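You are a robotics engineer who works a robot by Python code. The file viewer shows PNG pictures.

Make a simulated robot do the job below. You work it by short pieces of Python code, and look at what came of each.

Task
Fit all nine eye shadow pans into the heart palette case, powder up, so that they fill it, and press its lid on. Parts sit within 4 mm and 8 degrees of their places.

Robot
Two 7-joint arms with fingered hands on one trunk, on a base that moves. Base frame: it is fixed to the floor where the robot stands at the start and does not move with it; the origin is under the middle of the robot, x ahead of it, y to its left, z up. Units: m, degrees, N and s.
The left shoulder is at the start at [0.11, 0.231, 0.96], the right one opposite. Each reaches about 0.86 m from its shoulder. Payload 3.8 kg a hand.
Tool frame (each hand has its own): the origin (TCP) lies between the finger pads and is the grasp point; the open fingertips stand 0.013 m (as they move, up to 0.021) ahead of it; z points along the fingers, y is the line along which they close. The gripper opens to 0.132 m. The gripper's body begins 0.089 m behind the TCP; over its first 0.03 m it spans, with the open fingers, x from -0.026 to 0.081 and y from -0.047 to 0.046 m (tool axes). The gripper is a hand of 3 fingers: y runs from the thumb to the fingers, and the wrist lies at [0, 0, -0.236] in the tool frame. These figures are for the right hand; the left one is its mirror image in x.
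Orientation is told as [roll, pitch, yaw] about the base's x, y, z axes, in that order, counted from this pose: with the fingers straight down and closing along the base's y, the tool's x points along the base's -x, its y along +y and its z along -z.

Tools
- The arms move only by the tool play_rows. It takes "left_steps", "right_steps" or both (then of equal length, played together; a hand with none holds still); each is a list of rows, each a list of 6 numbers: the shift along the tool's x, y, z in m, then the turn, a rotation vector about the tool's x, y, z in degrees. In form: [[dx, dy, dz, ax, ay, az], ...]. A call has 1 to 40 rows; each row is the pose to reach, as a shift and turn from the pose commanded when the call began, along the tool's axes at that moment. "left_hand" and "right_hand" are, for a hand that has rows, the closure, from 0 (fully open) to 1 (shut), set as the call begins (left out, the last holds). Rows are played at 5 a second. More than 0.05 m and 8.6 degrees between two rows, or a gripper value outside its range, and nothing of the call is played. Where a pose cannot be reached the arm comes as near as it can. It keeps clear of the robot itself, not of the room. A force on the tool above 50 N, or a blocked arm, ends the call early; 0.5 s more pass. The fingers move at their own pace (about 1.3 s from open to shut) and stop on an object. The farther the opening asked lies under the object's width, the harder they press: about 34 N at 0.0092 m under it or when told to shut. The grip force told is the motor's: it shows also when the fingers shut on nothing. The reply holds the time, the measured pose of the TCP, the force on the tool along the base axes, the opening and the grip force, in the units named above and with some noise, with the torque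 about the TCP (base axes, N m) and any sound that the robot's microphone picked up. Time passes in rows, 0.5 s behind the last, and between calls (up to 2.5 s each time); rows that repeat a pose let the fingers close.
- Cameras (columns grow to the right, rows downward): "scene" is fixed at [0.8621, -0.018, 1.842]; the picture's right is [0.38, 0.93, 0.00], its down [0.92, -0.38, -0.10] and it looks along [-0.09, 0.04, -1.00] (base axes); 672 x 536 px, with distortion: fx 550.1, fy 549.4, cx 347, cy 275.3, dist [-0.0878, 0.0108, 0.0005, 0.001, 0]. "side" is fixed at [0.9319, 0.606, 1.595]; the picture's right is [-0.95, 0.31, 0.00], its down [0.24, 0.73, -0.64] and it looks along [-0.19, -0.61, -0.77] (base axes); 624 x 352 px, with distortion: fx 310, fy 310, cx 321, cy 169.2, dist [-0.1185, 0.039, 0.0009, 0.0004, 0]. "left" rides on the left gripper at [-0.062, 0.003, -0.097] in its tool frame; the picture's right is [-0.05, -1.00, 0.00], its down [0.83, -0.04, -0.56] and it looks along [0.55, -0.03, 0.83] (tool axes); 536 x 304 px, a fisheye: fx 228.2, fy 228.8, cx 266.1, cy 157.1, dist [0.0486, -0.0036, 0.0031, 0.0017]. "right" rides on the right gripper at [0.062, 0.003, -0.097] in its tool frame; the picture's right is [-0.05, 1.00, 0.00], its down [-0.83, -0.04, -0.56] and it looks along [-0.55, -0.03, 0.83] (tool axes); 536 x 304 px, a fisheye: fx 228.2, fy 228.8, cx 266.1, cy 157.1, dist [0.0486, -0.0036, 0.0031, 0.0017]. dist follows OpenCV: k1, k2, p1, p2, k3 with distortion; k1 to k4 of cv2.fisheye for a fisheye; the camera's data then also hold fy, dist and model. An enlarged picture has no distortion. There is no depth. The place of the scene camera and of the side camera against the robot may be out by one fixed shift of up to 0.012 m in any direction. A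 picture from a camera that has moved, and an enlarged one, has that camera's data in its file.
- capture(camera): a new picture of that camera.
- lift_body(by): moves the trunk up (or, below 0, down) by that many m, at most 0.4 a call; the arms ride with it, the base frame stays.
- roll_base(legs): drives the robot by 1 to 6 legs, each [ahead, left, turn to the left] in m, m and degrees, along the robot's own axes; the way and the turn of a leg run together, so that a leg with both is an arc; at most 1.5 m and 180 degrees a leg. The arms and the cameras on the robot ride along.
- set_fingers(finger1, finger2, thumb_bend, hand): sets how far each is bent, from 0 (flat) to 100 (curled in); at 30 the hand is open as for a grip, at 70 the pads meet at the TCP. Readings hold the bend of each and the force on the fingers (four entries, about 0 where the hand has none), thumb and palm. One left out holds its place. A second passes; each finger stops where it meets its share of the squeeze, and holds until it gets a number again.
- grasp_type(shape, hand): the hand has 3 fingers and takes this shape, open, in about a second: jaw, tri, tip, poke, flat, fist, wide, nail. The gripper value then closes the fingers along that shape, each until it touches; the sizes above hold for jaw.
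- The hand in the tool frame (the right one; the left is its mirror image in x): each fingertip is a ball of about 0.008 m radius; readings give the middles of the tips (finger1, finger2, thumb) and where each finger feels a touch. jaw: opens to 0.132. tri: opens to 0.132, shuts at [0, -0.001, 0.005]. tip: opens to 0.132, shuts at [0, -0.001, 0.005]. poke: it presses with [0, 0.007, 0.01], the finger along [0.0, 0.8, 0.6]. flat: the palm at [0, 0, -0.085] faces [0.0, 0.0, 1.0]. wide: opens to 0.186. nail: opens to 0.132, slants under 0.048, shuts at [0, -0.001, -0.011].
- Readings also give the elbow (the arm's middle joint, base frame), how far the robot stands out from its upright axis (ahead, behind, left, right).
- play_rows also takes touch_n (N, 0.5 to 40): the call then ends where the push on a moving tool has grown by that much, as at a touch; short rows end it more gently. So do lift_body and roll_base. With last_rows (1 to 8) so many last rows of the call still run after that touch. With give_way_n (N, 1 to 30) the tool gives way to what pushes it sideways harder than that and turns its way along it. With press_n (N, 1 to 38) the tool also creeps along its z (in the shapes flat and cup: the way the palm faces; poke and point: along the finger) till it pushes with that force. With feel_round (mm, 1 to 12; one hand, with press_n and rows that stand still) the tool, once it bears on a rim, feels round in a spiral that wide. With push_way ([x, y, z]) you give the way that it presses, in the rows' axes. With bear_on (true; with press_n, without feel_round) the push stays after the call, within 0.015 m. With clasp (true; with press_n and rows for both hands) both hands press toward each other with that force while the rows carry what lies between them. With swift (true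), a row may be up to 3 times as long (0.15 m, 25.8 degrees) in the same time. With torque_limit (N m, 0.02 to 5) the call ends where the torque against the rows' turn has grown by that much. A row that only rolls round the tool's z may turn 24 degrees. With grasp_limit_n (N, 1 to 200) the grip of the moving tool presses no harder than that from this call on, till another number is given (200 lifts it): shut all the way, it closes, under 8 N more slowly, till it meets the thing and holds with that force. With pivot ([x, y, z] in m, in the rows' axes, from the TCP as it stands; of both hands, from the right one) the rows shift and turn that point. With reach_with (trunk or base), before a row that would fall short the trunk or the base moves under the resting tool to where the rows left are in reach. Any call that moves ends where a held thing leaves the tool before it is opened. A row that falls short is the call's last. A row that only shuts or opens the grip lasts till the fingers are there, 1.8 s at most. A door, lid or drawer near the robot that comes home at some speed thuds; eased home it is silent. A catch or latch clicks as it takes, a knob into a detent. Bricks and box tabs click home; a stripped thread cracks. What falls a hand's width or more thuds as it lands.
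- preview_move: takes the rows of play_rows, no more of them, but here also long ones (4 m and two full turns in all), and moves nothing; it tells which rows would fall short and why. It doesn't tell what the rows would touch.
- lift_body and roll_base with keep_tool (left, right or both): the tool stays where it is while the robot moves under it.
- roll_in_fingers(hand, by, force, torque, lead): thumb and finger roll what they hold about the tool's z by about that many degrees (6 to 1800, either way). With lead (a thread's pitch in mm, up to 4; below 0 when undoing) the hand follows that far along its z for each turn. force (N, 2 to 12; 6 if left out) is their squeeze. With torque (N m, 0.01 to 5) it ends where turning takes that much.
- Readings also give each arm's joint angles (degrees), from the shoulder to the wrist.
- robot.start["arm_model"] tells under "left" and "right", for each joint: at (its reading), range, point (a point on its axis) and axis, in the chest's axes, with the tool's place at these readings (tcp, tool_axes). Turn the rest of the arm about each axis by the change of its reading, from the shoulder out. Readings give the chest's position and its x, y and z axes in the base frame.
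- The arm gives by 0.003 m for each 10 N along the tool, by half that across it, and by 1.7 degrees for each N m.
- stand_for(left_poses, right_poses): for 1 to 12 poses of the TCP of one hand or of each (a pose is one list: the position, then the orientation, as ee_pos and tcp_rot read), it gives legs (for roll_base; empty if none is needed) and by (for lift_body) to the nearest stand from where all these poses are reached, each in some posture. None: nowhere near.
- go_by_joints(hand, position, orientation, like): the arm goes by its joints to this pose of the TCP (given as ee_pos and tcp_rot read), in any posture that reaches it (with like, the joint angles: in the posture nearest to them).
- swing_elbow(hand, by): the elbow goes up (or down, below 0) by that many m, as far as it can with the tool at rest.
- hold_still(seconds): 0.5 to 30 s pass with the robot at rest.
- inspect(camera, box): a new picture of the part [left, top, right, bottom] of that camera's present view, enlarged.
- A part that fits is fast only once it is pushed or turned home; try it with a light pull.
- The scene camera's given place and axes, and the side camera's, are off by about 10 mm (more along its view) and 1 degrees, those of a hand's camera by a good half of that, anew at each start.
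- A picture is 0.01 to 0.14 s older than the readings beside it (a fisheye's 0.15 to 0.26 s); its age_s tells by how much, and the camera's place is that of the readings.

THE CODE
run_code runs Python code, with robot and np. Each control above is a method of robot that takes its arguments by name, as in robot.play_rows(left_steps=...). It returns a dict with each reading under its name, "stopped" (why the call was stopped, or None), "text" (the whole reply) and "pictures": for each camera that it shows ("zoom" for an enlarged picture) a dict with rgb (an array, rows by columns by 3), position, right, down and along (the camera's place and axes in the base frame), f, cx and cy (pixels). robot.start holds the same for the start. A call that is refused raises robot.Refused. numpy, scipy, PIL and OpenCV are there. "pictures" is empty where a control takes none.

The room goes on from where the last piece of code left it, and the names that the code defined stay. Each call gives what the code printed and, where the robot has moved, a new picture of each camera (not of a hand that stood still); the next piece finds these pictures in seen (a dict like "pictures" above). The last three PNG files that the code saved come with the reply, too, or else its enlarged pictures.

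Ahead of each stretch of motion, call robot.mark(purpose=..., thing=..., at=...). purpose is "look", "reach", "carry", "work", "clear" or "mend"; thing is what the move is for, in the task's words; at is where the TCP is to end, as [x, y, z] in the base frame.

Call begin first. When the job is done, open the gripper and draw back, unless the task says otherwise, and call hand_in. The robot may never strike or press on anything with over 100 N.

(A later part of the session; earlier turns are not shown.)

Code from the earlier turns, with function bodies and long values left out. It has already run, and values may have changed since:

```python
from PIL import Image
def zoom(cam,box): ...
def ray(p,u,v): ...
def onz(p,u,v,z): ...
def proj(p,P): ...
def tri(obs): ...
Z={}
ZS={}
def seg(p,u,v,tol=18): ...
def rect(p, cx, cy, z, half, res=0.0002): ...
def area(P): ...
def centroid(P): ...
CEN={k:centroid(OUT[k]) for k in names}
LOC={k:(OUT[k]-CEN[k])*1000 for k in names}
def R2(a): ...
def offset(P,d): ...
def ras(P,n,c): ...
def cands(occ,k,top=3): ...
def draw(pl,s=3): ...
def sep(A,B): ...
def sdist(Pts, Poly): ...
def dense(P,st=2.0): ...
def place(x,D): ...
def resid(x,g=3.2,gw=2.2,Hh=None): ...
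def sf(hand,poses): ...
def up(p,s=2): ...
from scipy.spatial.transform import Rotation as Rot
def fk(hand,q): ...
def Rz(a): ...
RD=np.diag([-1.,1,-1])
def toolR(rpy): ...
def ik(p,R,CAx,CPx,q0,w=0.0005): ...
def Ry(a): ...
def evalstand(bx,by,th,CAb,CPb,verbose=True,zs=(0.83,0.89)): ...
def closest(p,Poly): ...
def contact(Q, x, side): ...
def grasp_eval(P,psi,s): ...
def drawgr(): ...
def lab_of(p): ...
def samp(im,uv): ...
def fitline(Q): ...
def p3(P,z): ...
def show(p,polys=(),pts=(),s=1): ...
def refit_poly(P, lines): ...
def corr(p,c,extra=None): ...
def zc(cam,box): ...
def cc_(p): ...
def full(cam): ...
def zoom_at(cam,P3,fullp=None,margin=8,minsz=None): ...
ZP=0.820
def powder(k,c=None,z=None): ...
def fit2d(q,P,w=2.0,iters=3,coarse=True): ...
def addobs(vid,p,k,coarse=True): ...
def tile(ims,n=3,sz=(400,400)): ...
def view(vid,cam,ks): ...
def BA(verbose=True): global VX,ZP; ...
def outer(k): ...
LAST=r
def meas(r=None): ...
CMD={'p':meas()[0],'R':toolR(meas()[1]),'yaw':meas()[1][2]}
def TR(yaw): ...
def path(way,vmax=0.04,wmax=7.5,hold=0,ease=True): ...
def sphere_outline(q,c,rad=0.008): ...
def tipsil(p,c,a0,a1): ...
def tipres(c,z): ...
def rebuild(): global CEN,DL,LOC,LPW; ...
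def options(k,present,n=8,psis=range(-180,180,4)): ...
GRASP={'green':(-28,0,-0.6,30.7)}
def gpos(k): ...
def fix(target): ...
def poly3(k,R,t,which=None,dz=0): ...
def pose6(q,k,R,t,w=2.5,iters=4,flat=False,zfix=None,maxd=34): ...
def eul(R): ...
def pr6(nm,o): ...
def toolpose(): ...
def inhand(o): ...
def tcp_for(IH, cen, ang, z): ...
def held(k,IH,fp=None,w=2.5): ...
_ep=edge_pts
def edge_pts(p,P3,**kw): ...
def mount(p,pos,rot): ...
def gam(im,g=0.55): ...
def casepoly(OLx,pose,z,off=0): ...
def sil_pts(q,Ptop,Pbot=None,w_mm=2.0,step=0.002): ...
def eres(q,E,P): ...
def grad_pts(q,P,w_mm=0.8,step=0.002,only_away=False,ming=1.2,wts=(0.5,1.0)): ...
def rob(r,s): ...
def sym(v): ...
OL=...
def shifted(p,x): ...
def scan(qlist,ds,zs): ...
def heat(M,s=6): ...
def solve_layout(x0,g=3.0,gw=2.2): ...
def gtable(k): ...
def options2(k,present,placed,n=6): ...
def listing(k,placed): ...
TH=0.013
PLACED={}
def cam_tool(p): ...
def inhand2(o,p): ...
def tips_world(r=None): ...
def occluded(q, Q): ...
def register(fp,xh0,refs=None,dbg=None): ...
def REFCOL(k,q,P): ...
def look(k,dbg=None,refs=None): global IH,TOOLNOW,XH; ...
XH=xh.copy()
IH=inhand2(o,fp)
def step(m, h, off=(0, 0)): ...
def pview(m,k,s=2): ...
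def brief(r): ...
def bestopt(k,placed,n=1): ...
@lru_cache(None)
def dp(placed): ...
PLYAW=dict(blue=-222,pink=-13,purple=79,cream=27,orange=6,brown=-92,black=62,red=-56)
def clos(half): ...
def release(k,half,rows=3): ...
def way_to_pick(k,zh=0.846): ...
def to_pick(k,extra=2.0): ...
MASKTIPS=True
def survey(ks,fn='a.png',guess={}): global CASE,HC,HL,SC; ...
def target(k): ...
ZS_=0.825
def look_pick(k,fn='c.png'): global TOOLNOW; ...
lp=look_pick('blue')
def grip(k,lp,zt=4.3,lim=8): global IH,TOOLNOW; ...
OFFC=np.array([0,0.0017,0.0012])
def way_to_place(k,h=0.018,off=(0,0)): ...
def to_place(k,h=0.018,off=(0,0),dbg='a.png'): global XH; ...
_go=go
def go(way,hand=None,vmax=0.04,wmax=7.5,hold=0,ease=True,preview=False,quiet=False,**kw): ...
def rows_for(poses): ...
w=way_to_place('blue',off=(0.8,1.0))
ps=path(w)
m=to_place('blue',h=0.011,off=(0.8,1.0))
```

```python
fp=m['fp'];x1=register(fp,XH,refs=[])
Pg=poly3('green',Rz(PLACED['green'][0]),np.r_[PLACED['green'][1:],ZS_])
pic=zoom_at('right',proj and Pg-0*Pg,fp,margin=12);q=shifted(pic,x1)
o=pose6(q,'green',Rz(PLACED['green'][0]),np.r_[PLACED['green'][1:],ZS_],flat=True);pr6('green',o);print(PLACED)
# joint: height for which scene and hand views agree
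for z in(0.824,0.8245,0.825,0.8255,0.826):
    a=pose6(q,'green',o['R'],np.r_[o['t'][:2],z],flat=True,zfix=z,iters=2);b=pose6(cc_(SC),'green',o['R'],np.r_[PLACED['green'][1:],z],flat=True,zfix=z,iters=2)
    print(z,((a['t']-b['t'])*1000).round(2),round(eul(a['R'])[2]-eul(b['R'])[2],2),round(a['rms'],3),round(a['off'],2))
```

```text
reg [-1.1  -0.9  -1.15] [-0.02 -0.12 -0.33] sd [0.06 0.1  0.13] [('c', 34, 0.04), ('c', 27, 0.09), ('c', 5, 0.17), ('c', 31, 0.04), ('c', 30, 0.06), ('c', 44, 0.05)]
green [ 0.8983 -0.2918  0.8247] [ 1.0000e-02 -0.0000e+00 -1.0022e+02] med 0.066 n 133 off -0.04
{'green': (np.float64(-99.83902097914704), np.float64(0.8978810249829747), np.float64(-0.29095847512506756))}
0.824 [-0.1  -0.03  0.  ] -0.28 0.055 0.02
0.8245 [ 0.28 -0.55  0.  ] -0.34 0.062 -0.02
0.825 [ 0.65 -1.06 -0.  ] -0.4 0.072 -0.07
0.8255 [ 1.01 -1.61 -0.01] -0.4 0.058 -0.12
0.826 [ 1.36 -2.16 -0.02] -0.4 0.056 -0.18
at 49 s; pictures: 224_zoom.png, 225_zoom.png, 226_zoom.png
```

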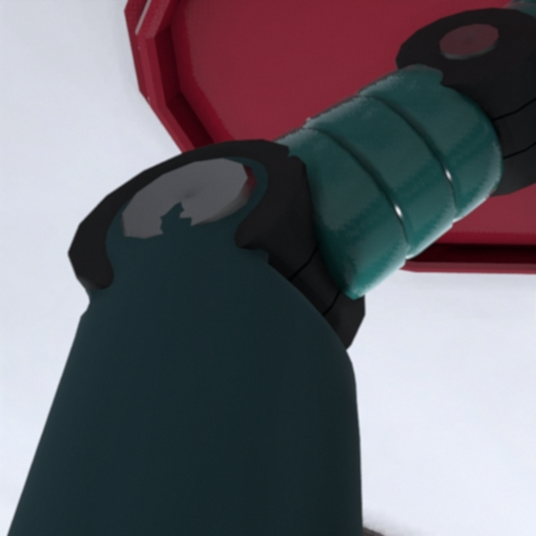

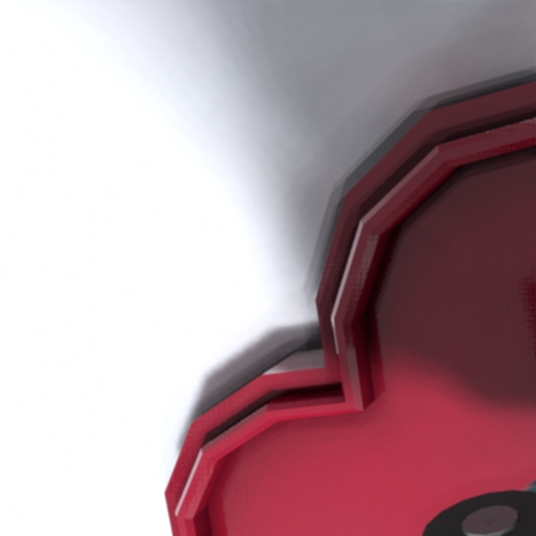

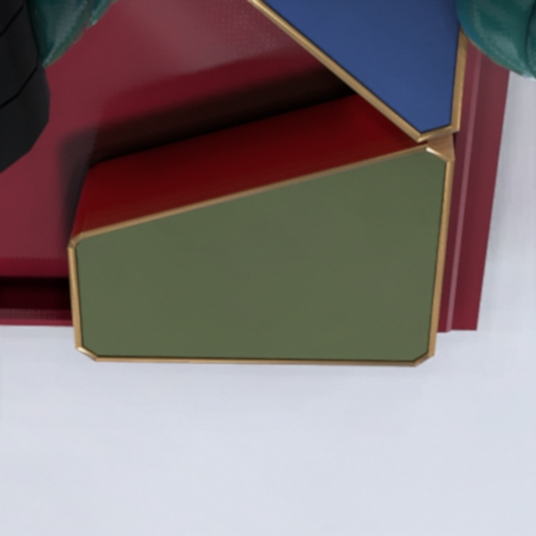

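```python
ZS_=0.824
o=pose6(cc_(SC),'green',Rz(PLACED['green'][0]),np.r_[PLACED['green'][1:],ZS_],flat=True,zfix=ZS_);PLACED['green']=(eul(o['R'])[2],*o['t'][:2])
m=look('blue')
go([step(m,2.0,(0.5,0.7))],vmax=0.005,hold=2)
m=look('blue')
Image.fromarray(pview(m,'blue',1)).save('a.png')
```

```text
in hand [-1.83  2.11  4.75] [  1.19  -0.9  -25.04] med 0.01 77
 reg [-1.07 -0.84 -1.28] [ 0.03 -0.13 -0.31] sd [0.05 0.09 0.07] [('c', 34, 0.05), ('c', 26, 0.17), ('c', 5, 0.07), ('c', 31, 0.04), ('c', 30, 0.05), ('c', 44, 0.05), ('green', 68, 0.1)]
 pan in case frame [ 0.9334 -0.3452  0.8371] [  1.06  -0.86 109.88] | to go mm [-0.11 -1.47] deg 0.33 above seat mm 13.09
t 50.0 pos [0.9389, -0.3459, 0.8314] rot [0.1, 0.1, 135.1] F [0.07, -0.51, 1.35] open 0.0278 grip 7.9
  tips [[0.0114, 0.021, 0.0058], [-0.0124, 0.0198, 0.0045], [0.0006, -0.0244, 0.0043]] ff [3.8, 3.4, 0.0, 0.1, 6.5, 0.1] q [137.9, 124.8, -128.0, 72.0, 103.4, -78.3, 139.4]
   ['right_touch: [[0.01, 0.0162, 0.0076], [-0.0108, 0.0135, 0.0048], [-0.0001, -0.0168, 0.0064]]']
  cmd [ 0.9369 -0.3447  0.831 ] -224.7
 in hand [-1.83  2.12  4.81] [  0.32  -0.91 -25.33] med 0.015 78
 reg [-2.56 -0.42 -1.18] [ 0.02 -0.17 -0.24] sd [0.05 0.1  0.07] [('c', 28, 0.1), ('c', 25, 0.18), ('c', 4, 0.08), ('c', 31, 0.05), ('c', 43, 0.04), ('c', 26, 0.12), ('green', 68, 0.1)]
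 pan in case frame [ 0.9341 -0.3464  0.8248] [  0.12  -0.88 109.62] | to go mm [-0.9  -0.35] deg 0.6 above seat mm 0.75
at 50 s; pictures: scene, right, side, a.png
```

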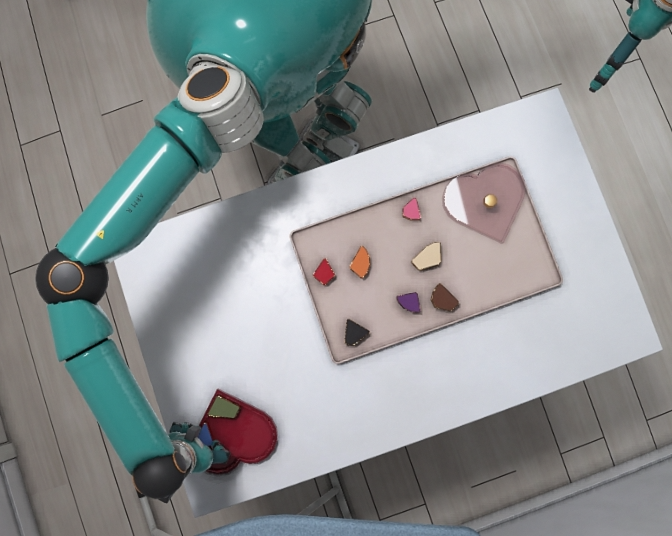

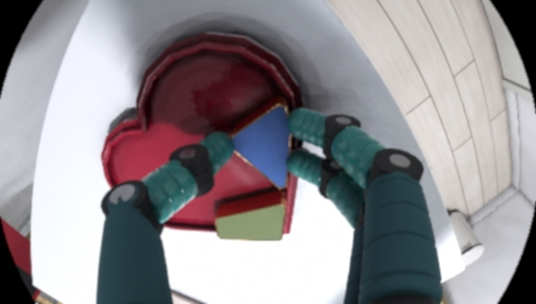

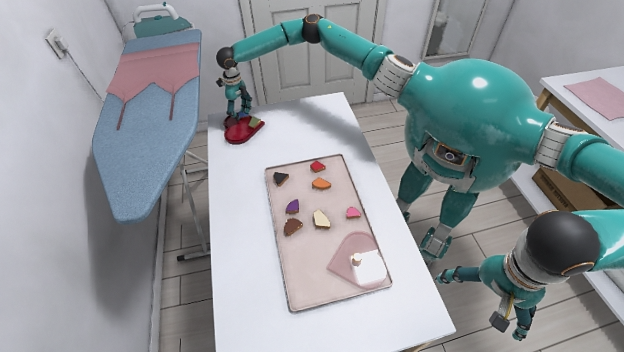

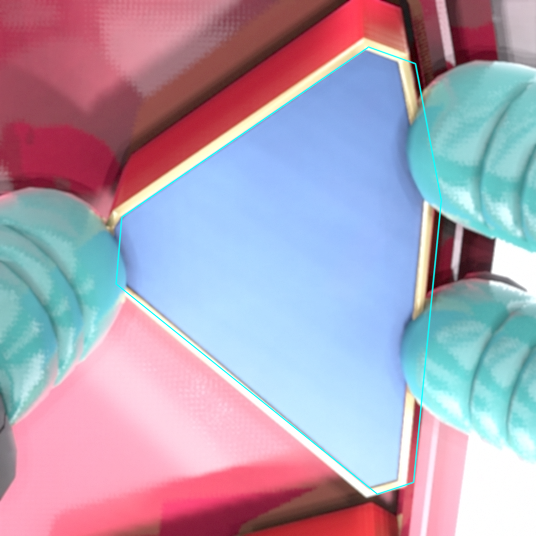

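```python
go([step(m,m['h']*1000+0.4,(-0.15,-0.2))],vmax=0.002,hold=2)
m=look('blue')
Image.fromarray(pview(m,'blue',1)).save('a.png')
```

```text
t 51.2 pos [0.9377, -0.3448, 0.8326] rot [-0.1, 0.1, 136.1] F [0.86, 0.15, 0.27] open 0.0275 grip 8.1
  tips [[0.0122, 0.0199, 0.006], [-0.0124, 0.0198, 0.0045], [0.0006, -0.0244, 0.0043]] ff [3.3, 3.1, 0.1, 0.1, 6.7, 0.0] q [137.7, 125.1, -127.7, 72.3, 103.2, -78.4, 138.5]
   ['right_touch: [[0.0103, 0.0151, 0.0059], [-0.0111, 0.0139, 0.0044], [0.0, -0.018, 0.0065]]']
  cmd [ 0.9359 -0.3452  0.8314] -224.1
 in hand [-1.83  2.03  4.84] [  1.04  -0.88 -25.32] med 0.008 76
 reg [-2.4  -1.13 -1.87] [-0.01 -0.08 -0.65] sd [0.05 0.1  0.07] [('c', 33, 0.07), ('c', 27, 0.12), ('c', 4, 0.08), ('c', 31, 0.05), ('c', 39, 0.07), ('c', 27, 0.1), ('green', 68, 0.11)]
 pan in case frame [ 0.9331 -0.3467  0.8249] [  0.81  -0.85 110.22] | to go mm [0.16 0.04] deg -0.01 above seat mm 0.91
at 51 s; pictures: scene, side, a.png
```

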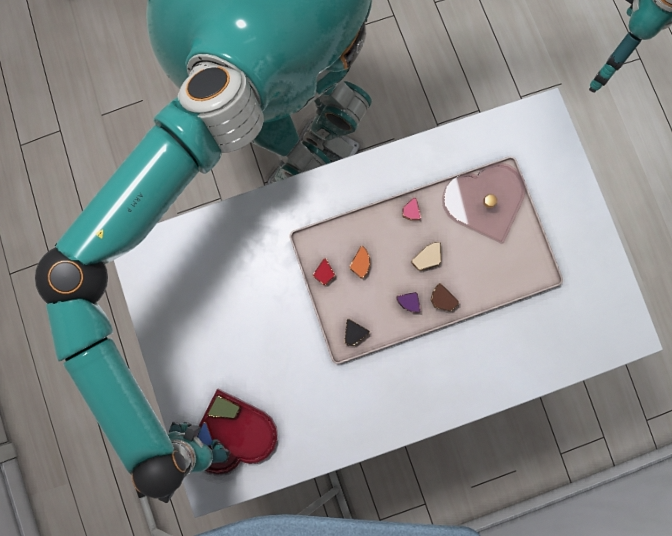

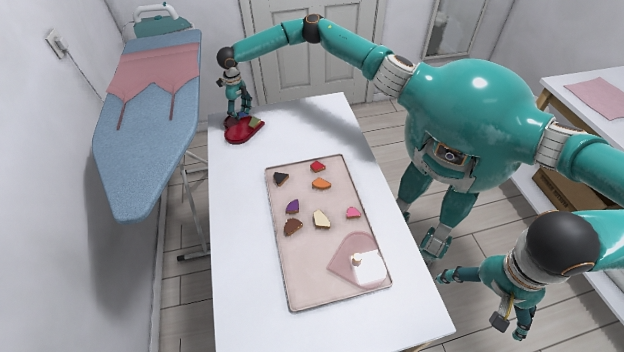

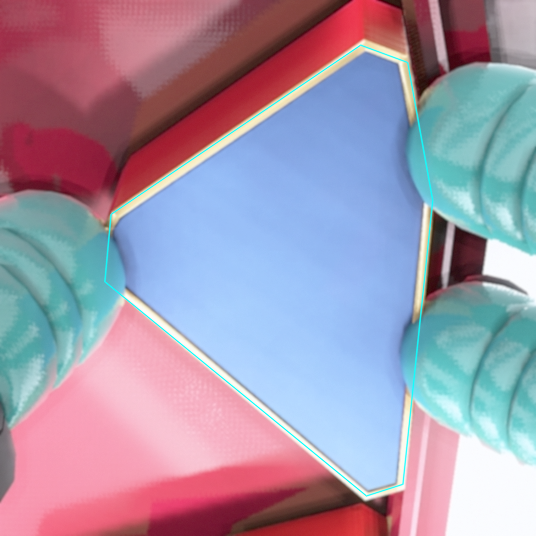

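```python
pv=go(way_to_pick('pink'),preview=True)
release('blue',31.7)
to_pick('pink',None)
survey(['green','blue'])
lp=look_pick('pink')
ql=cc_(Z['lid']);kn=tri([(ql,361,272),(cc_(ZS['lid']),337,153)])[0];print('knob',kn)
print('lid tip',tri([(ql,440,523),(cc_(ZS['lid']),176,207)]),tri([(ql,427,530),(cc_(ZS['lid']),174,221)]))
tipw=onz(ql,440,523,0.824);a_l=np.degrees(np.arctan2(*(kn-tipw)[1::-1]));print(a_l,np.linalg.norm((kn-tipw)[:2]),OL[0])
LID=np.r_[tipw[:2]-R2(a_l)@OL[0],a_l]
Image.fromarray(show(ql,[casepoly(OL,LID,0.824),casepoly(OL,LID,0.805)],s=2)).save('b.png')
t_=gpos('pink');ps_=np.array([[-12,31.7],[12,31.7],[-12,47],[12,47]])@R2(-20).T+t_*1000
print('to lid',-sdist(ps_,casepoly(OL,LID,0)[:,:2]*1000))
```

```text
32 every row is in reach
right fingertips at the last pose, as now bent (base frame): [[0.688, 0.205, 0.84], [0.711, 0.197, 0.842], [0.685, 0.16, 0.842]]
t 59.6 pos [0.6926, 0.1813, 0.8471] rot [0.1, -0.3, -20.0] F [0.29, 0.29, -0.6] open 0.0462 grip 0.0
  tips [[0.0115, 0.0304, 0.0048], [-0.0122, 0.0314, 0.005], [-0.0001, -0.0325, 0.0039]] ff [0.0, 0.1, 0.0, 0.1, 0.0, 0.0] q [137.0, 68.5, -109.1, 128.8, 100.4, -64.9, 45.6]
  cmd [0.6919 0.1826 0.846 ] -20.0
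case [ 0.9511 -0.2987 -4.0879] moved mm [-0. -0.] 0.01 446
  green off mm [-0.68 -0.04] deg 0.29 med 0.06 133 wall 0.21
  blue off mm [-0.49  0.2 ] deg 0.22 med 0.02 104 wall 0.16
  gaps []
pink seen at [-0.21  0.48 -0.84] 0.07 med 0.029 97 | tool vs cmd [ 0.17  0.18 -0.4 ] | to go [ -0.37   0.3  -28.43] 0.09
knob [0.73778741 0.32553282 0.84002895]
lid tip (array([0.82007734, 0.32005334, 0.82309084]), [0.001, 0.001]) (array([0.8204569 , 0.32036166, 0.8066242 ]), [0.0005, 0.0005])
175.91524493461648 0.08351164443392907 [-0.0918714  0.       ]
to lid [31.67988544 36.00656935 16.38636514 22.05449607]
at 60 s; pictures: scene, right, side, a.png, c.png, b.png
```

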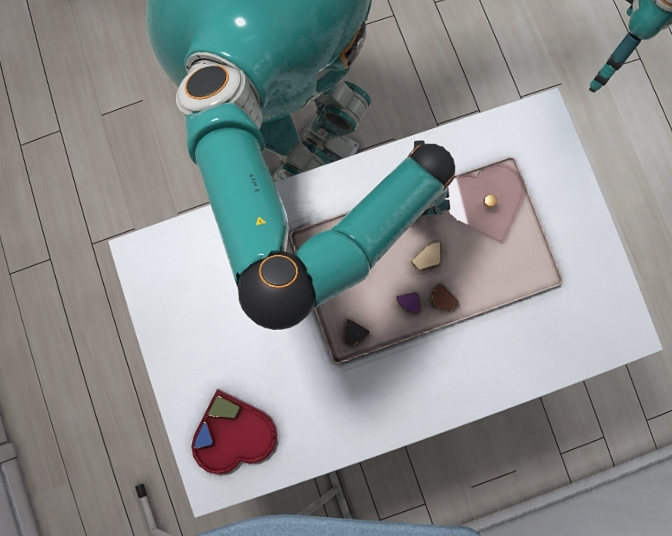

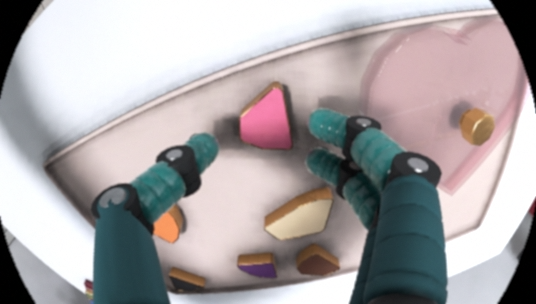

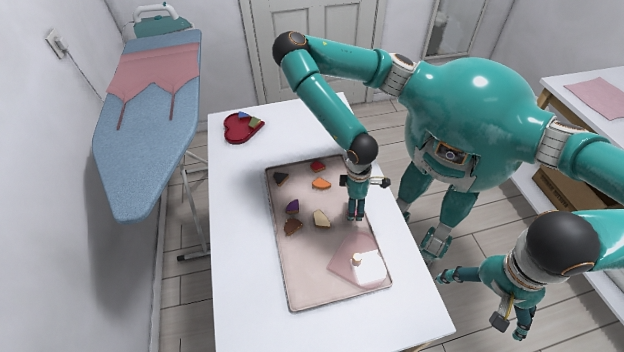

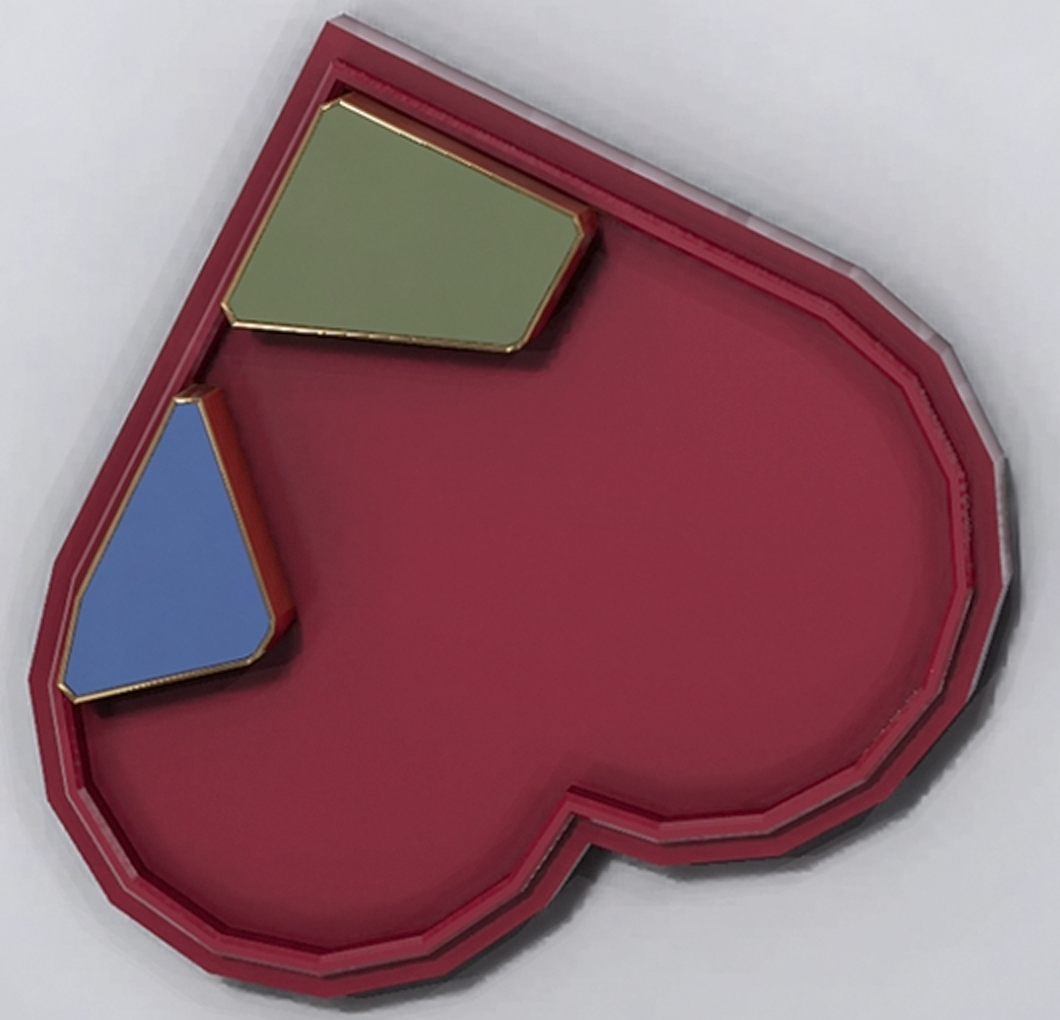

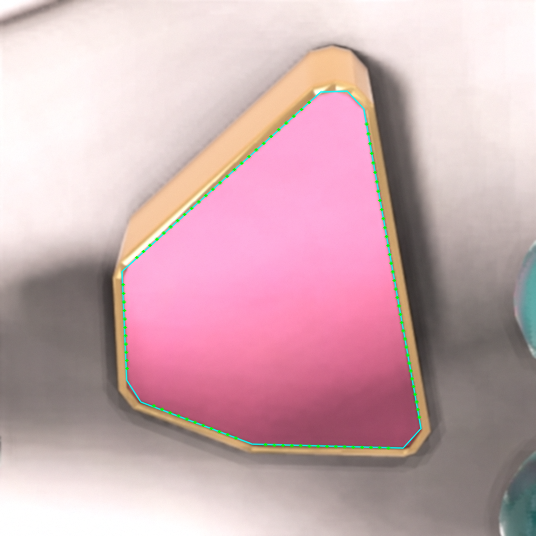

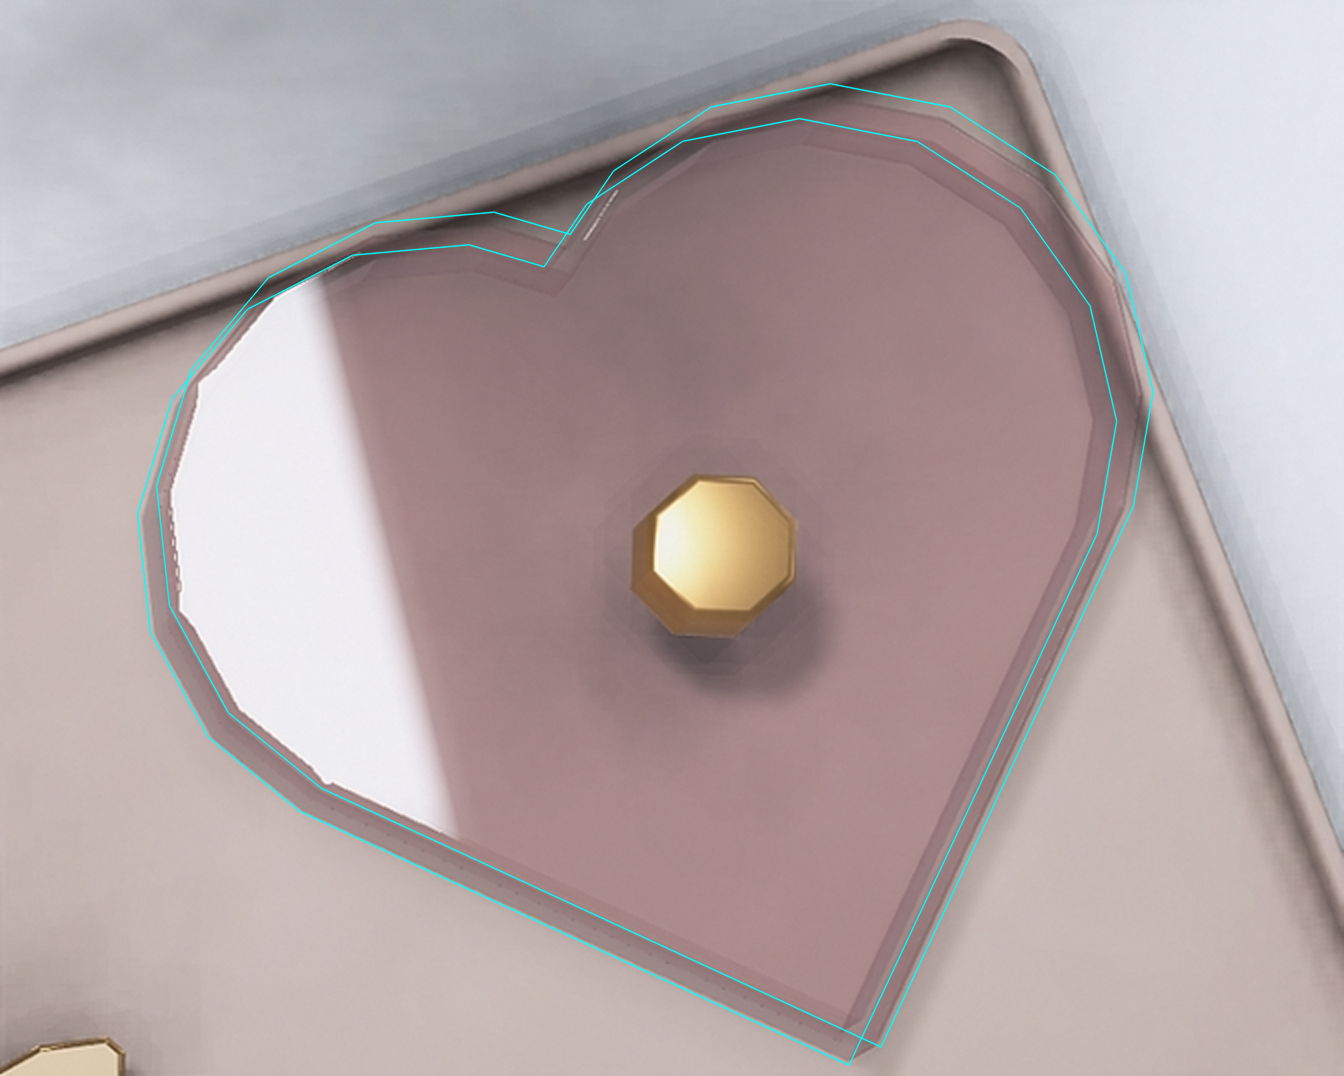

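```python
grip('pink',lp,zt=4.3)
ok=min(LAST['right_finger forces'][i] for i in(0,1,4))>1.5 and abs(IH[1][2]-0.0045)<0.0018
print('ok',ok)
if ok: m=to_place('pink',h=0.011,off=(-1.2,0.4))
```

```text
F [-0.5, 0.5, -0.2] ff [0.1, 0.0, 0.1, 0.0, 0.1, 0.1] None
t 63.0 pos [0.6947, 0.1827, 0.8227] rot [0.1, -0.3, -20.0] F [-0.12, 0.12, 0.12] open 0.0269 grip 7.6
  tips [[0.0126, 0.0201, 0.0051], [-0.0114, 0.0236, 0.0047], [0.0006, -0.0229, 0.0041]] ff [3.2, 4.4, 0.0, 0.1, 7.8, 0.0] q [135.5, 66.8, -111.6, 128.7, 97.0, -61.9, 47.2]
   ['right_touch: [[0.0107, 0.0139, 0.0048], [-0.0119, 0.0164, 0.0052], [-0.001, -0.0154, 0.004]]']
  cmd [0.6915 0.1829 0.8219] -19.9
 in hand [-0.39  1.96  3.05] [-0.71  0.71 18.35] med 0.02 67
ok True
every row is in reach
t 67.4 pos [0.9859, -0.28, 0.8405] rot [-0.1, 0.1, -11.6] F [-0.22, -0.62, -0.73] open 0.0251 grip 7.9
  tips [[0.0126, 0.0201, 0.0051], [-0.0119, 0.0228, 0.006], [0.0006, -0.0229, 0.0041]] ff [3.2, 4.3, 0.0, 0.0, 7.6, 0.0] q [124.5, 111.7, -121.3, 67.8, 113.6, -74.3, -69.8]
   ['right_touch: [[0.0112, 0.0138, 0.0044], [-0.0112, 0.0175, 0.0062], [-0.0007, -0.0158, 0.0048]]']
  cmd [ 0.9848 -0.2803  0.8393] -11.8
 in hand [-1.01  1.89  4.05] [-0.93  0.72 17.64] med 0.022 65
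 reg [ 0.42 -0.78 -2.65] [-0.13 -0.02 -0.16] sd [0.07 0.07 0.08] [('c', 32, 0.05), ('c', 18, 0.02), ('c', 5, 0.02), ('c', 25, 0.09), ('c', 39, 0.01), ('blue', 53, 0.15)]
 pan in case frame [ 0.9864 -0.2791  0.8343] [-1.03  0.85  5.97] | to go mm [ 0.48 -1.31] deg 0.6 above seat mm 10.31
at 67 s; pictures: scene, right, side, c.png, a.png
```

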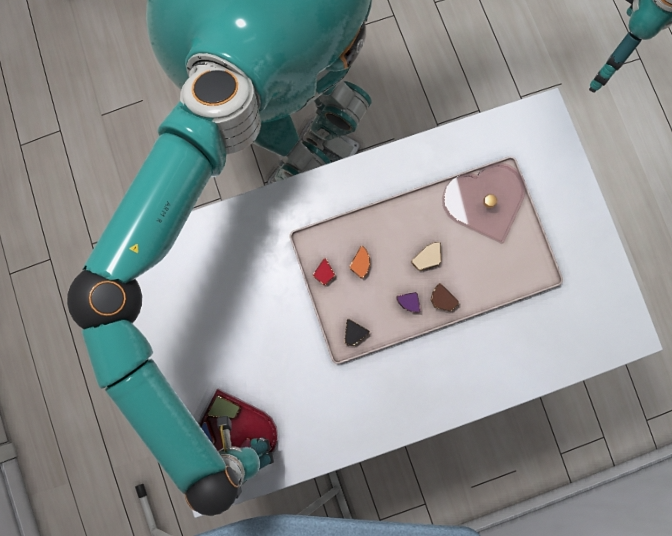

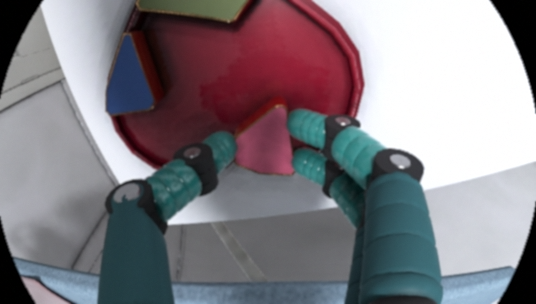

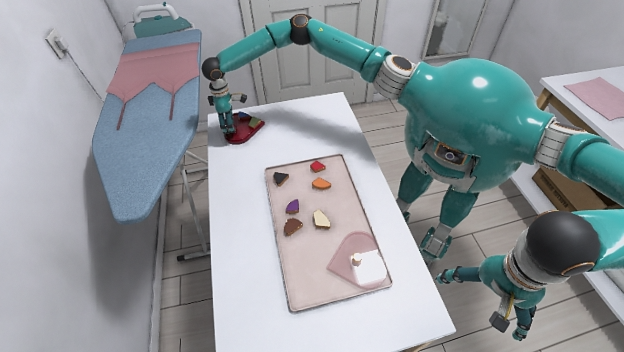

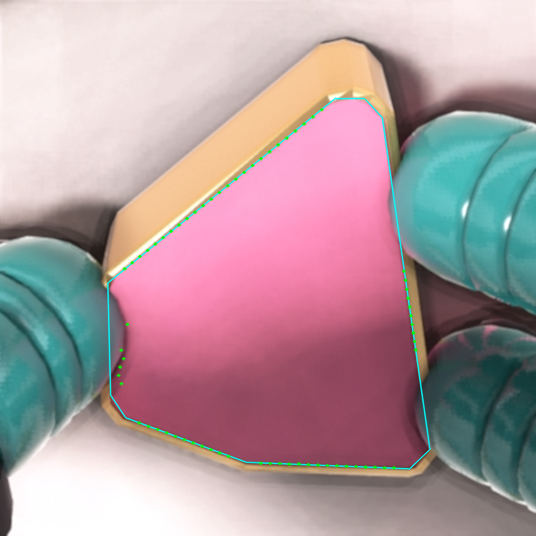

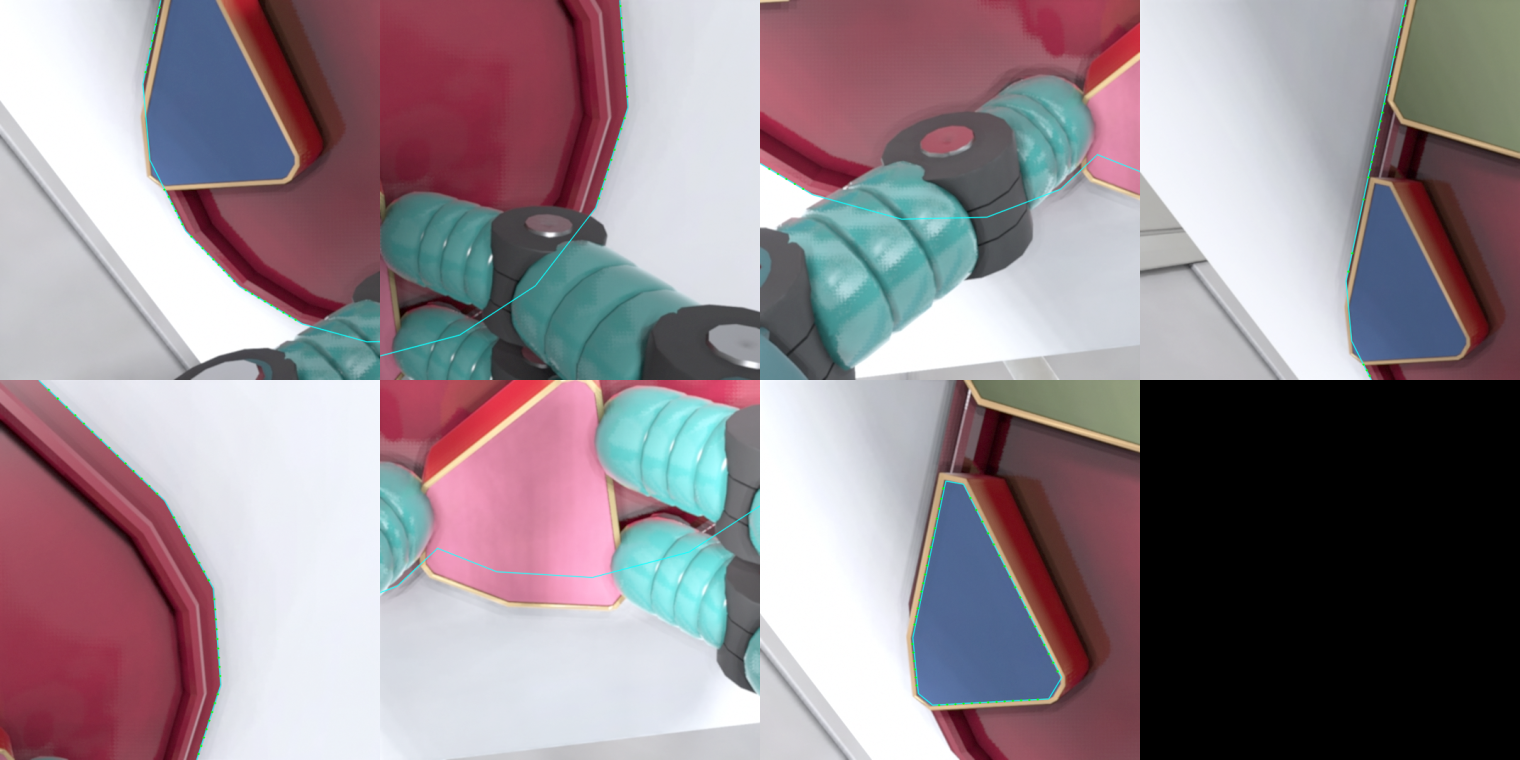

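```python
def edge_pts(p,P3,**kw):
    E=_ep(p,P3,**kw)
    if p.get('cam')=='right' and MASKTIPS:
        out={}
        for i,Q in E.items():
            d=ray(p,*Q.T);d/=np.linalg.norm(d,axis=1)[:,None];ok=np.ones(len(Q),bool)
            for c in tips_world(): ok&=np.linalg.norm(np.cross(d,c-p['position']),axis=1)>0.0105
            if ok.sum()>=3:out[i]=Q[ok]
        return out
    return E
def hview(m,k,s=2):
    q=cc_(m['pic']);o=m['o']
    return gam(show(q,[poly3(k,o['R'],o['t']),poly3(k,o['R'],o['t'],LOC,-TH)],o['E'].values(),s=s),0.8)
m=look('pink')
go([step(m,2.5,(-0.9,0.3))],vmax=0.005,hold=2)
m=look('pink')
Image.fromarray(hview(m,'pink')).save('a.png')
```

```text
in hand [-0.95  1.88  3.93] [-0.86  0.84 17.58] med 0.017 57
 reg [ 0.42 -0.78 -2.62] [-0.13 -0.02 -0.17] sd [0.07 0.07 0.08] [('c', 33, 0.04), ('c', 18, 0.05), ('c', 6, 0.01), ('c', 29, 0.08), ('c', 39, 0.01), ('blue', 53, 0.16)]
 pan in case frame [ 0.9864 -0.2791  0.8345] [-0.96  0.99  5.9 ] | to go mm [ 0.55 -1.31] deg 0.67 above seat mm 10.45
t 68.6 pos [0.9858, -0.2814, 0.8321] rot [0.0, 0.1, -11.2] F [-0.03, 0.28, 0.37] open 0.0251 grip 7.5
  tips [[0.0126, 0.0201, 0.0051], [-0.0119, 0.0228, 0.006], [0.0006, -0.0229, 0.0041]] ff [3.2, 4.4, 0.0, 0.0, 7.6, 0.0] q [123.4, 111.3, -122.1, 67.8, 114.7, -72.7, -70.7]
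   ['right_touch: [[0.0119, 0.0142, 0.0047], [-0.0129, 0.0169, 0.0059], [-0.0008, -0.0164, 0.0045]]']
  cmd [ 0.9844 -0.2813  0.8313] -11.1
 in hand [-0.98  1.87  3.97] [-0.86  0.85 17.58] med 0.017 57
 reg [-0.85 -0.5  -1.33] [-0.14 -0.06 -0.25] sd [0.07 0.07 0.07] [('c', 29, 0.08), ('c', 9, 0.05), ('c', 9, 0.05), ('c', 37, 0.02), ('c', 31, 0.04), ('c', 5, 0.09), ('c', 21, 0.01), ('blue', 53, 0.11)]
 pan in case frame [ 0.9863 -0.2804  0.8265] [-1.04  0.98  6.33] | to go mm [0.61 0.07] deg 0.25 above seat mm 2.52
at 69 s; pictures: scene, right, side, a.png
```

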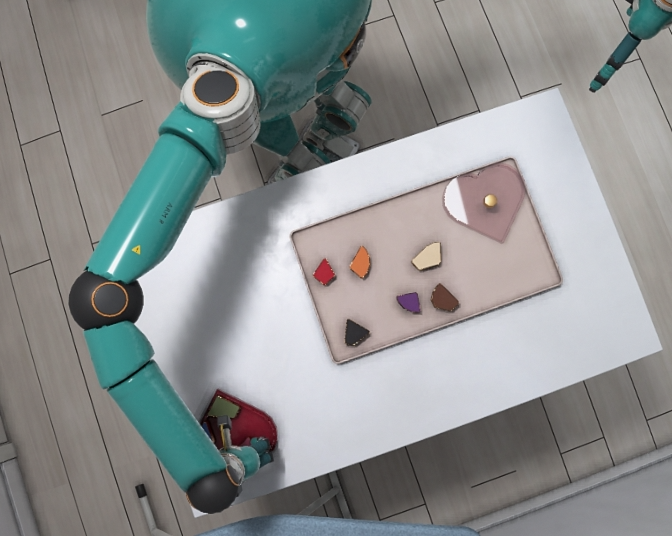

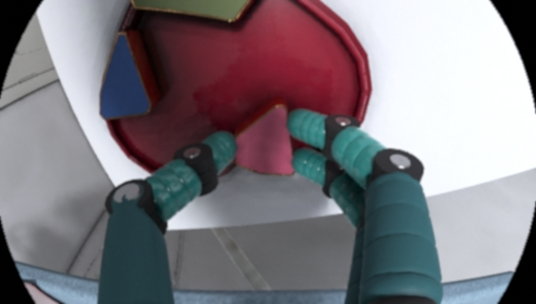

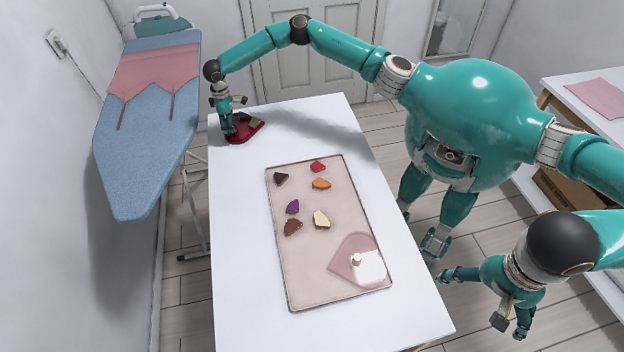

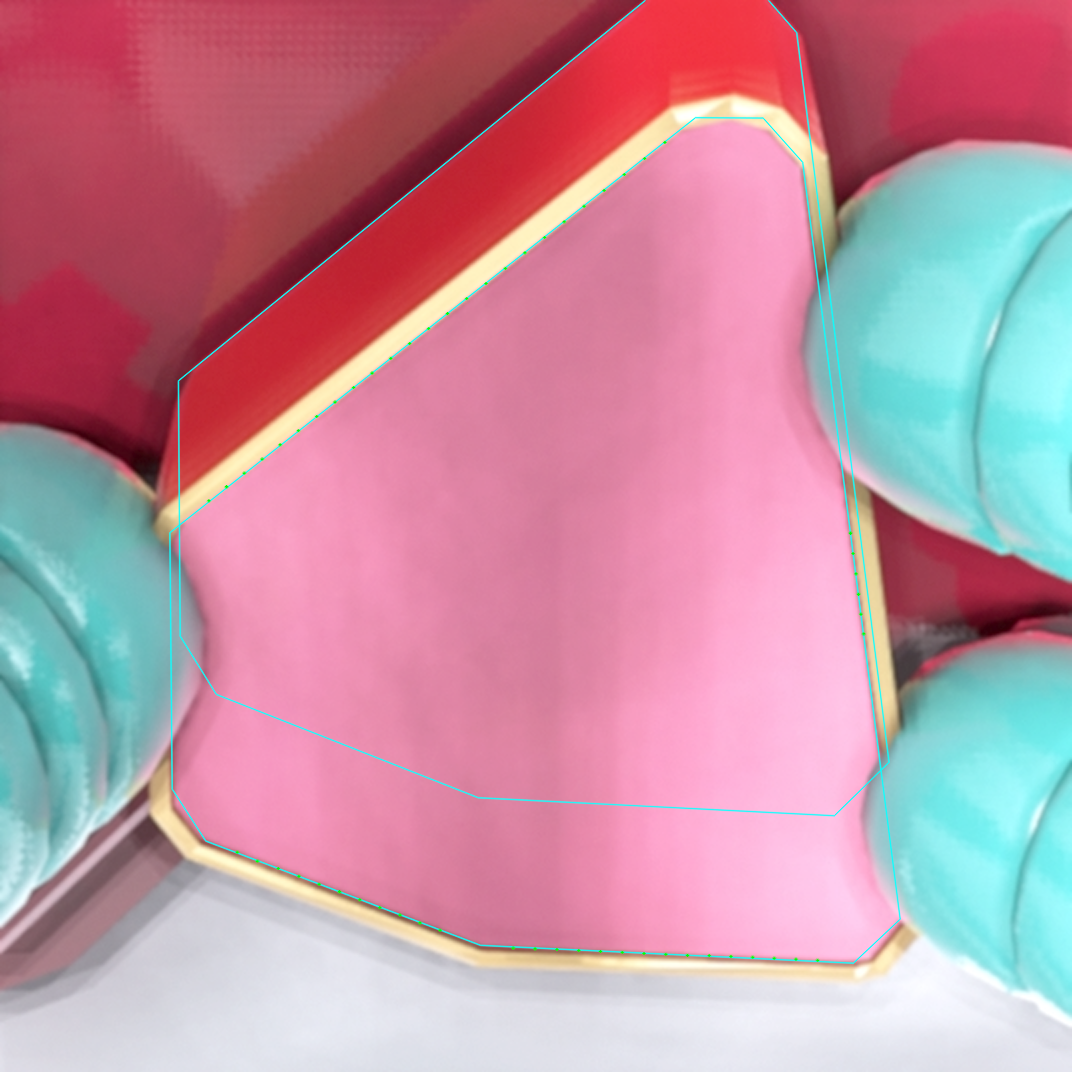

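```python
go([step(m,1.3,(0.15,0))],vmax=0.002,hold=2)
m=look('pink')
Image.fromarray(pview(m,'pink',1)).save('a.png')
```

```text
t 69.7 pos [0.9861, -0.2815, 0.8323] rot [0.0, 0.1, -11.2] F [-0.32, 0.19, 0.52] open 0.0251 grip 8.0
  tips [[0.0126, 0.0201, 0.0051], [-0.0119, 0.0228, 0.006], [0.0006, -0.0229, 0.0041]] ff [3.3, 4.4, 0.0, 0.0, 7.8, 0.0] q [123.2, 111.3, -122.2, 67.9, 114.8, -72.5, -70.8]
   ['right_touch: [[0.0104, 0.0136, 0.0048], [-0.0117, 0.0175, 0.0062], [-0.0009, -0.016, 0.0046]]']
  cmd [ 0.9852 -0.2812  0.8301] -10.9
 in hand [-0.95  1.86  3.89] [-0.84  0.73 17.59] med 0.017 57
 reg [ 0.34 -0.68 -1.51] [-0.16 -0.06 -0.25] sd [0.07 0.07 0.07] [('c', 28, 0.13), ('c', 13, 0.05), ('c', 15, 0.02), ('c', 27, 0.11), ('c', 36, 0.01), ('c', 13, 0.22), ('blue', 53, 0.09)]
 pan in case frame [ 0.9861 -0.2803  0.8249] [-1.03  0.94  6.33] | to go mm [ 0.8  -0.03] deg 0.24 above seat mm 0.93
at 70 s; pictures: scene, side, a.png
```

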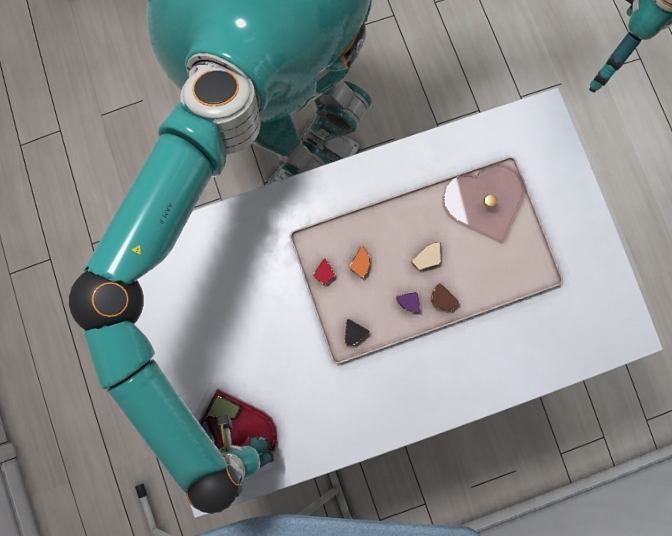

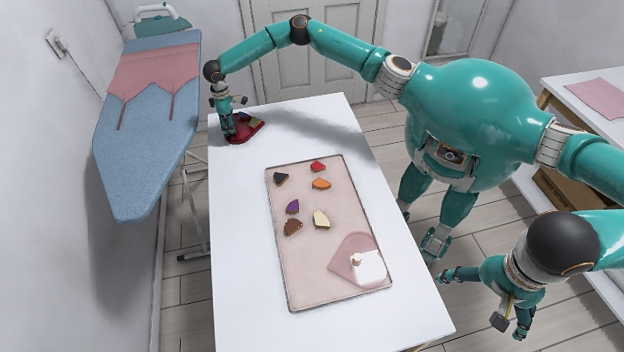

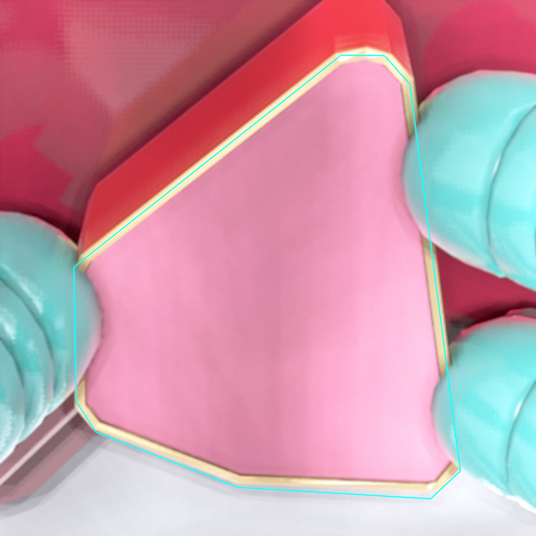

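```python
go([step(m,m['h']*1000+0.2,(0.4,0))],vmax=0.002,hold=2)
m=look('pink')
Image.fromarray(pview(m,'pink',1)).save('a.png')
```

```text
t 70.8 pos [0.9871, -0.2804, 0.8321] rot [-0.2, 0.2, -10.5] F [-2.98, -0.28, 0.63] open 0.025 grip 7.9
  tips [[0.0126, 0.0201, 0.0051], [-0.0123, 0.0219, 0.0056], [-0.0005, -0.0216, 0.0053]] ff [3.2, 4.1, 0.0, 0.0, 8.4, 0.0] q [123.0, 110.8, -122.3, 67.3, 115.2, -72.5, -71.5]
   ['right_touch: [[0.011, 0.0139, 0.0052], [-0.0127, 0.0176, 0.0058], [-0.0004, -0.0156, 0.0049]]']
  cmd [ 0.9864 -0.2813  0.8303] -10.6
 in hand [-0.92  1.75  4.36] [-1.1  1.2 17.1] med 0.024 55
 reg [-0.49 -1.46 -1.79] [-0.16 -0.07 -0.34] sd [0.08 0.07 0.07] [('c', 29, 0.05), ('c', 5, 0.06), ('c', 16, 0.01), ('c', 23, 0.14), ('c', 36, 0.04), ('c', 23, 0.03), ('blue', 53, 0.09)]
 pan in case frame [ 0.9873 -0.2804  0.8249] [-1.27  1.4   6.24] | to go mm [-0.32  0.09] deg 0.33 above seat mm 0.89
at 71 s; pictures: scene, side, a.png
```

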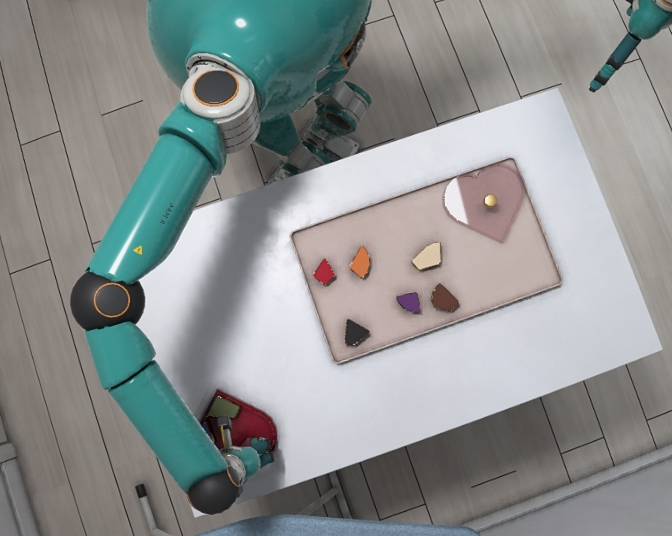

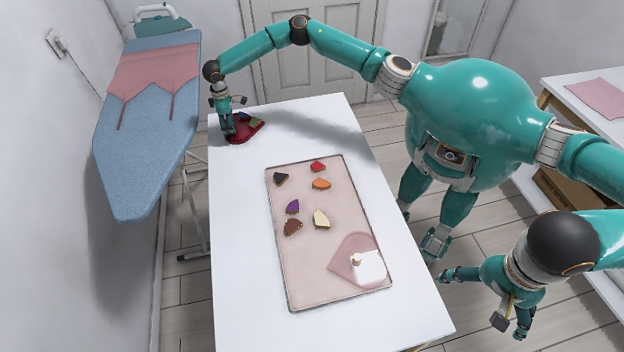

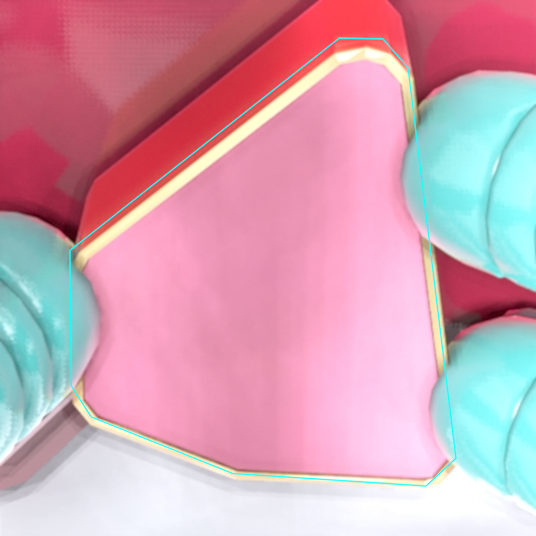

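```python
release('pink',31)
to_pick('purple',1.5)
survey(['green','blue','pink'])
def refine_model(k,q,o):
    # refit all edges, chamfers too, from an unhidden close view
    P=poly3(k,o['R'],o['t']);E=_ep(q,P,w_mm=0.9,minlen=0.007,step=0.0007,maxd=34)
    L={}
    for i,Q in E.items():
        l,sg=fitline(Q)
        if len(Q)>=6 and sg<0.8:L[i]=((onz(q,*l.T,o['t'][2])-o['t'])@o['R'])[:,:2]*1000
    N=refit_poly(LPW[k],L);d=np.abs(sdist(N,LPW[k]))
    print(' model change mm',d.round(2))
    return N
def look_pick(k,fn='c.png',refine=True):
    global TOOLNOW
    fp=full('right');TOOLNOW=cam_tool(fp);t,R=TOOLNOW
    pic=zoom_at('right',poly3(k,np.eye(3),np.r_[CEN[k],ZP]),fp,margin=14);q=cc_(pic)
    o=pose6(q,k,np.eye(3),np.r_[CEN[k],ZP],w=3.5,flat=True);a=eul(o['R'])[2]
    if refine:
        N=refine_model(k,q,o)
        if np.abs(sdist(N,LPW[k])).max()<0.5:LPW[k]=N
    psi,s,mid,half=GRASP[k];g=o['t']+np.r_[R2(psi+a)@np.array([s,mid])/1000,0]
    yaw_now=eul(R@RD)[2];da=(psi+a-yaw_now+180)%360-180
    print(k,'seen at',((o['t']-np.r_[CEN[k],ZP])*1000).round(2),round(a,2),'med',round(o['rms'],3),o['n'],'| tool vs cmd',((t-CMD['p'])*1000).round(2),'| to go',((g-t)*1000).round(2),round(da,2))
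    if fn:Image.fromarray(show(q,[poly3(k,o['R'],o['t'])],o['E'].values())).save(fn)
    return dict(d=g-t,da=da,pic=pic,o=o)
lp=look_pick('purple')
```

```text
t 75.9 pos [0.8532, 0.1074, 0.8489] rot [0.0, -0.2, -19.7] F [0.04, 0.64, -0.21] open 0.0524 grip 0.1
  tips [[0.0127, 0.0347, 0.0045], [-0.0113, 0.0343, 0.0065], [-0.0006, -0.0349, 0.0034]] ff [0.1, 0.0, 0.1, 0.0, 0.0, 0.1] q [129.8, 85.0, -108.5, 109.6, 103.0, -71.3, 9.9]
  cmd [0.8509 0.1065 0.846 ] -20.0
case [ 0.9511 -0.2987 -4.0883] moved mm [0. 0.] 0.01 446
  green off mm [-0.67 -0.05] deg 0.28 med 0.06 133 wall 0.21
  blue off mm [-0.48  0.2 ] deg 0.23 med 0.02 104 wall 0.16
  pink off mm [ 0.08 -0.06] deg 0.21 med 0.03 97 wall 0.38
  gaps []
 model change mm [0.03 0.01 0.   0.02 0.06 0.   0.02 0.04 0.  ]
purple seen at [ 0.57 -0.22 -1.7 ] 0.12 med 0.015 107 | tool vs cmd [2.59 0.97 1.13] | to go [ -2.02  -1.2  -30.81] -0.19
at 76 s; pictures: scene, right, side, a.png, c.png
```

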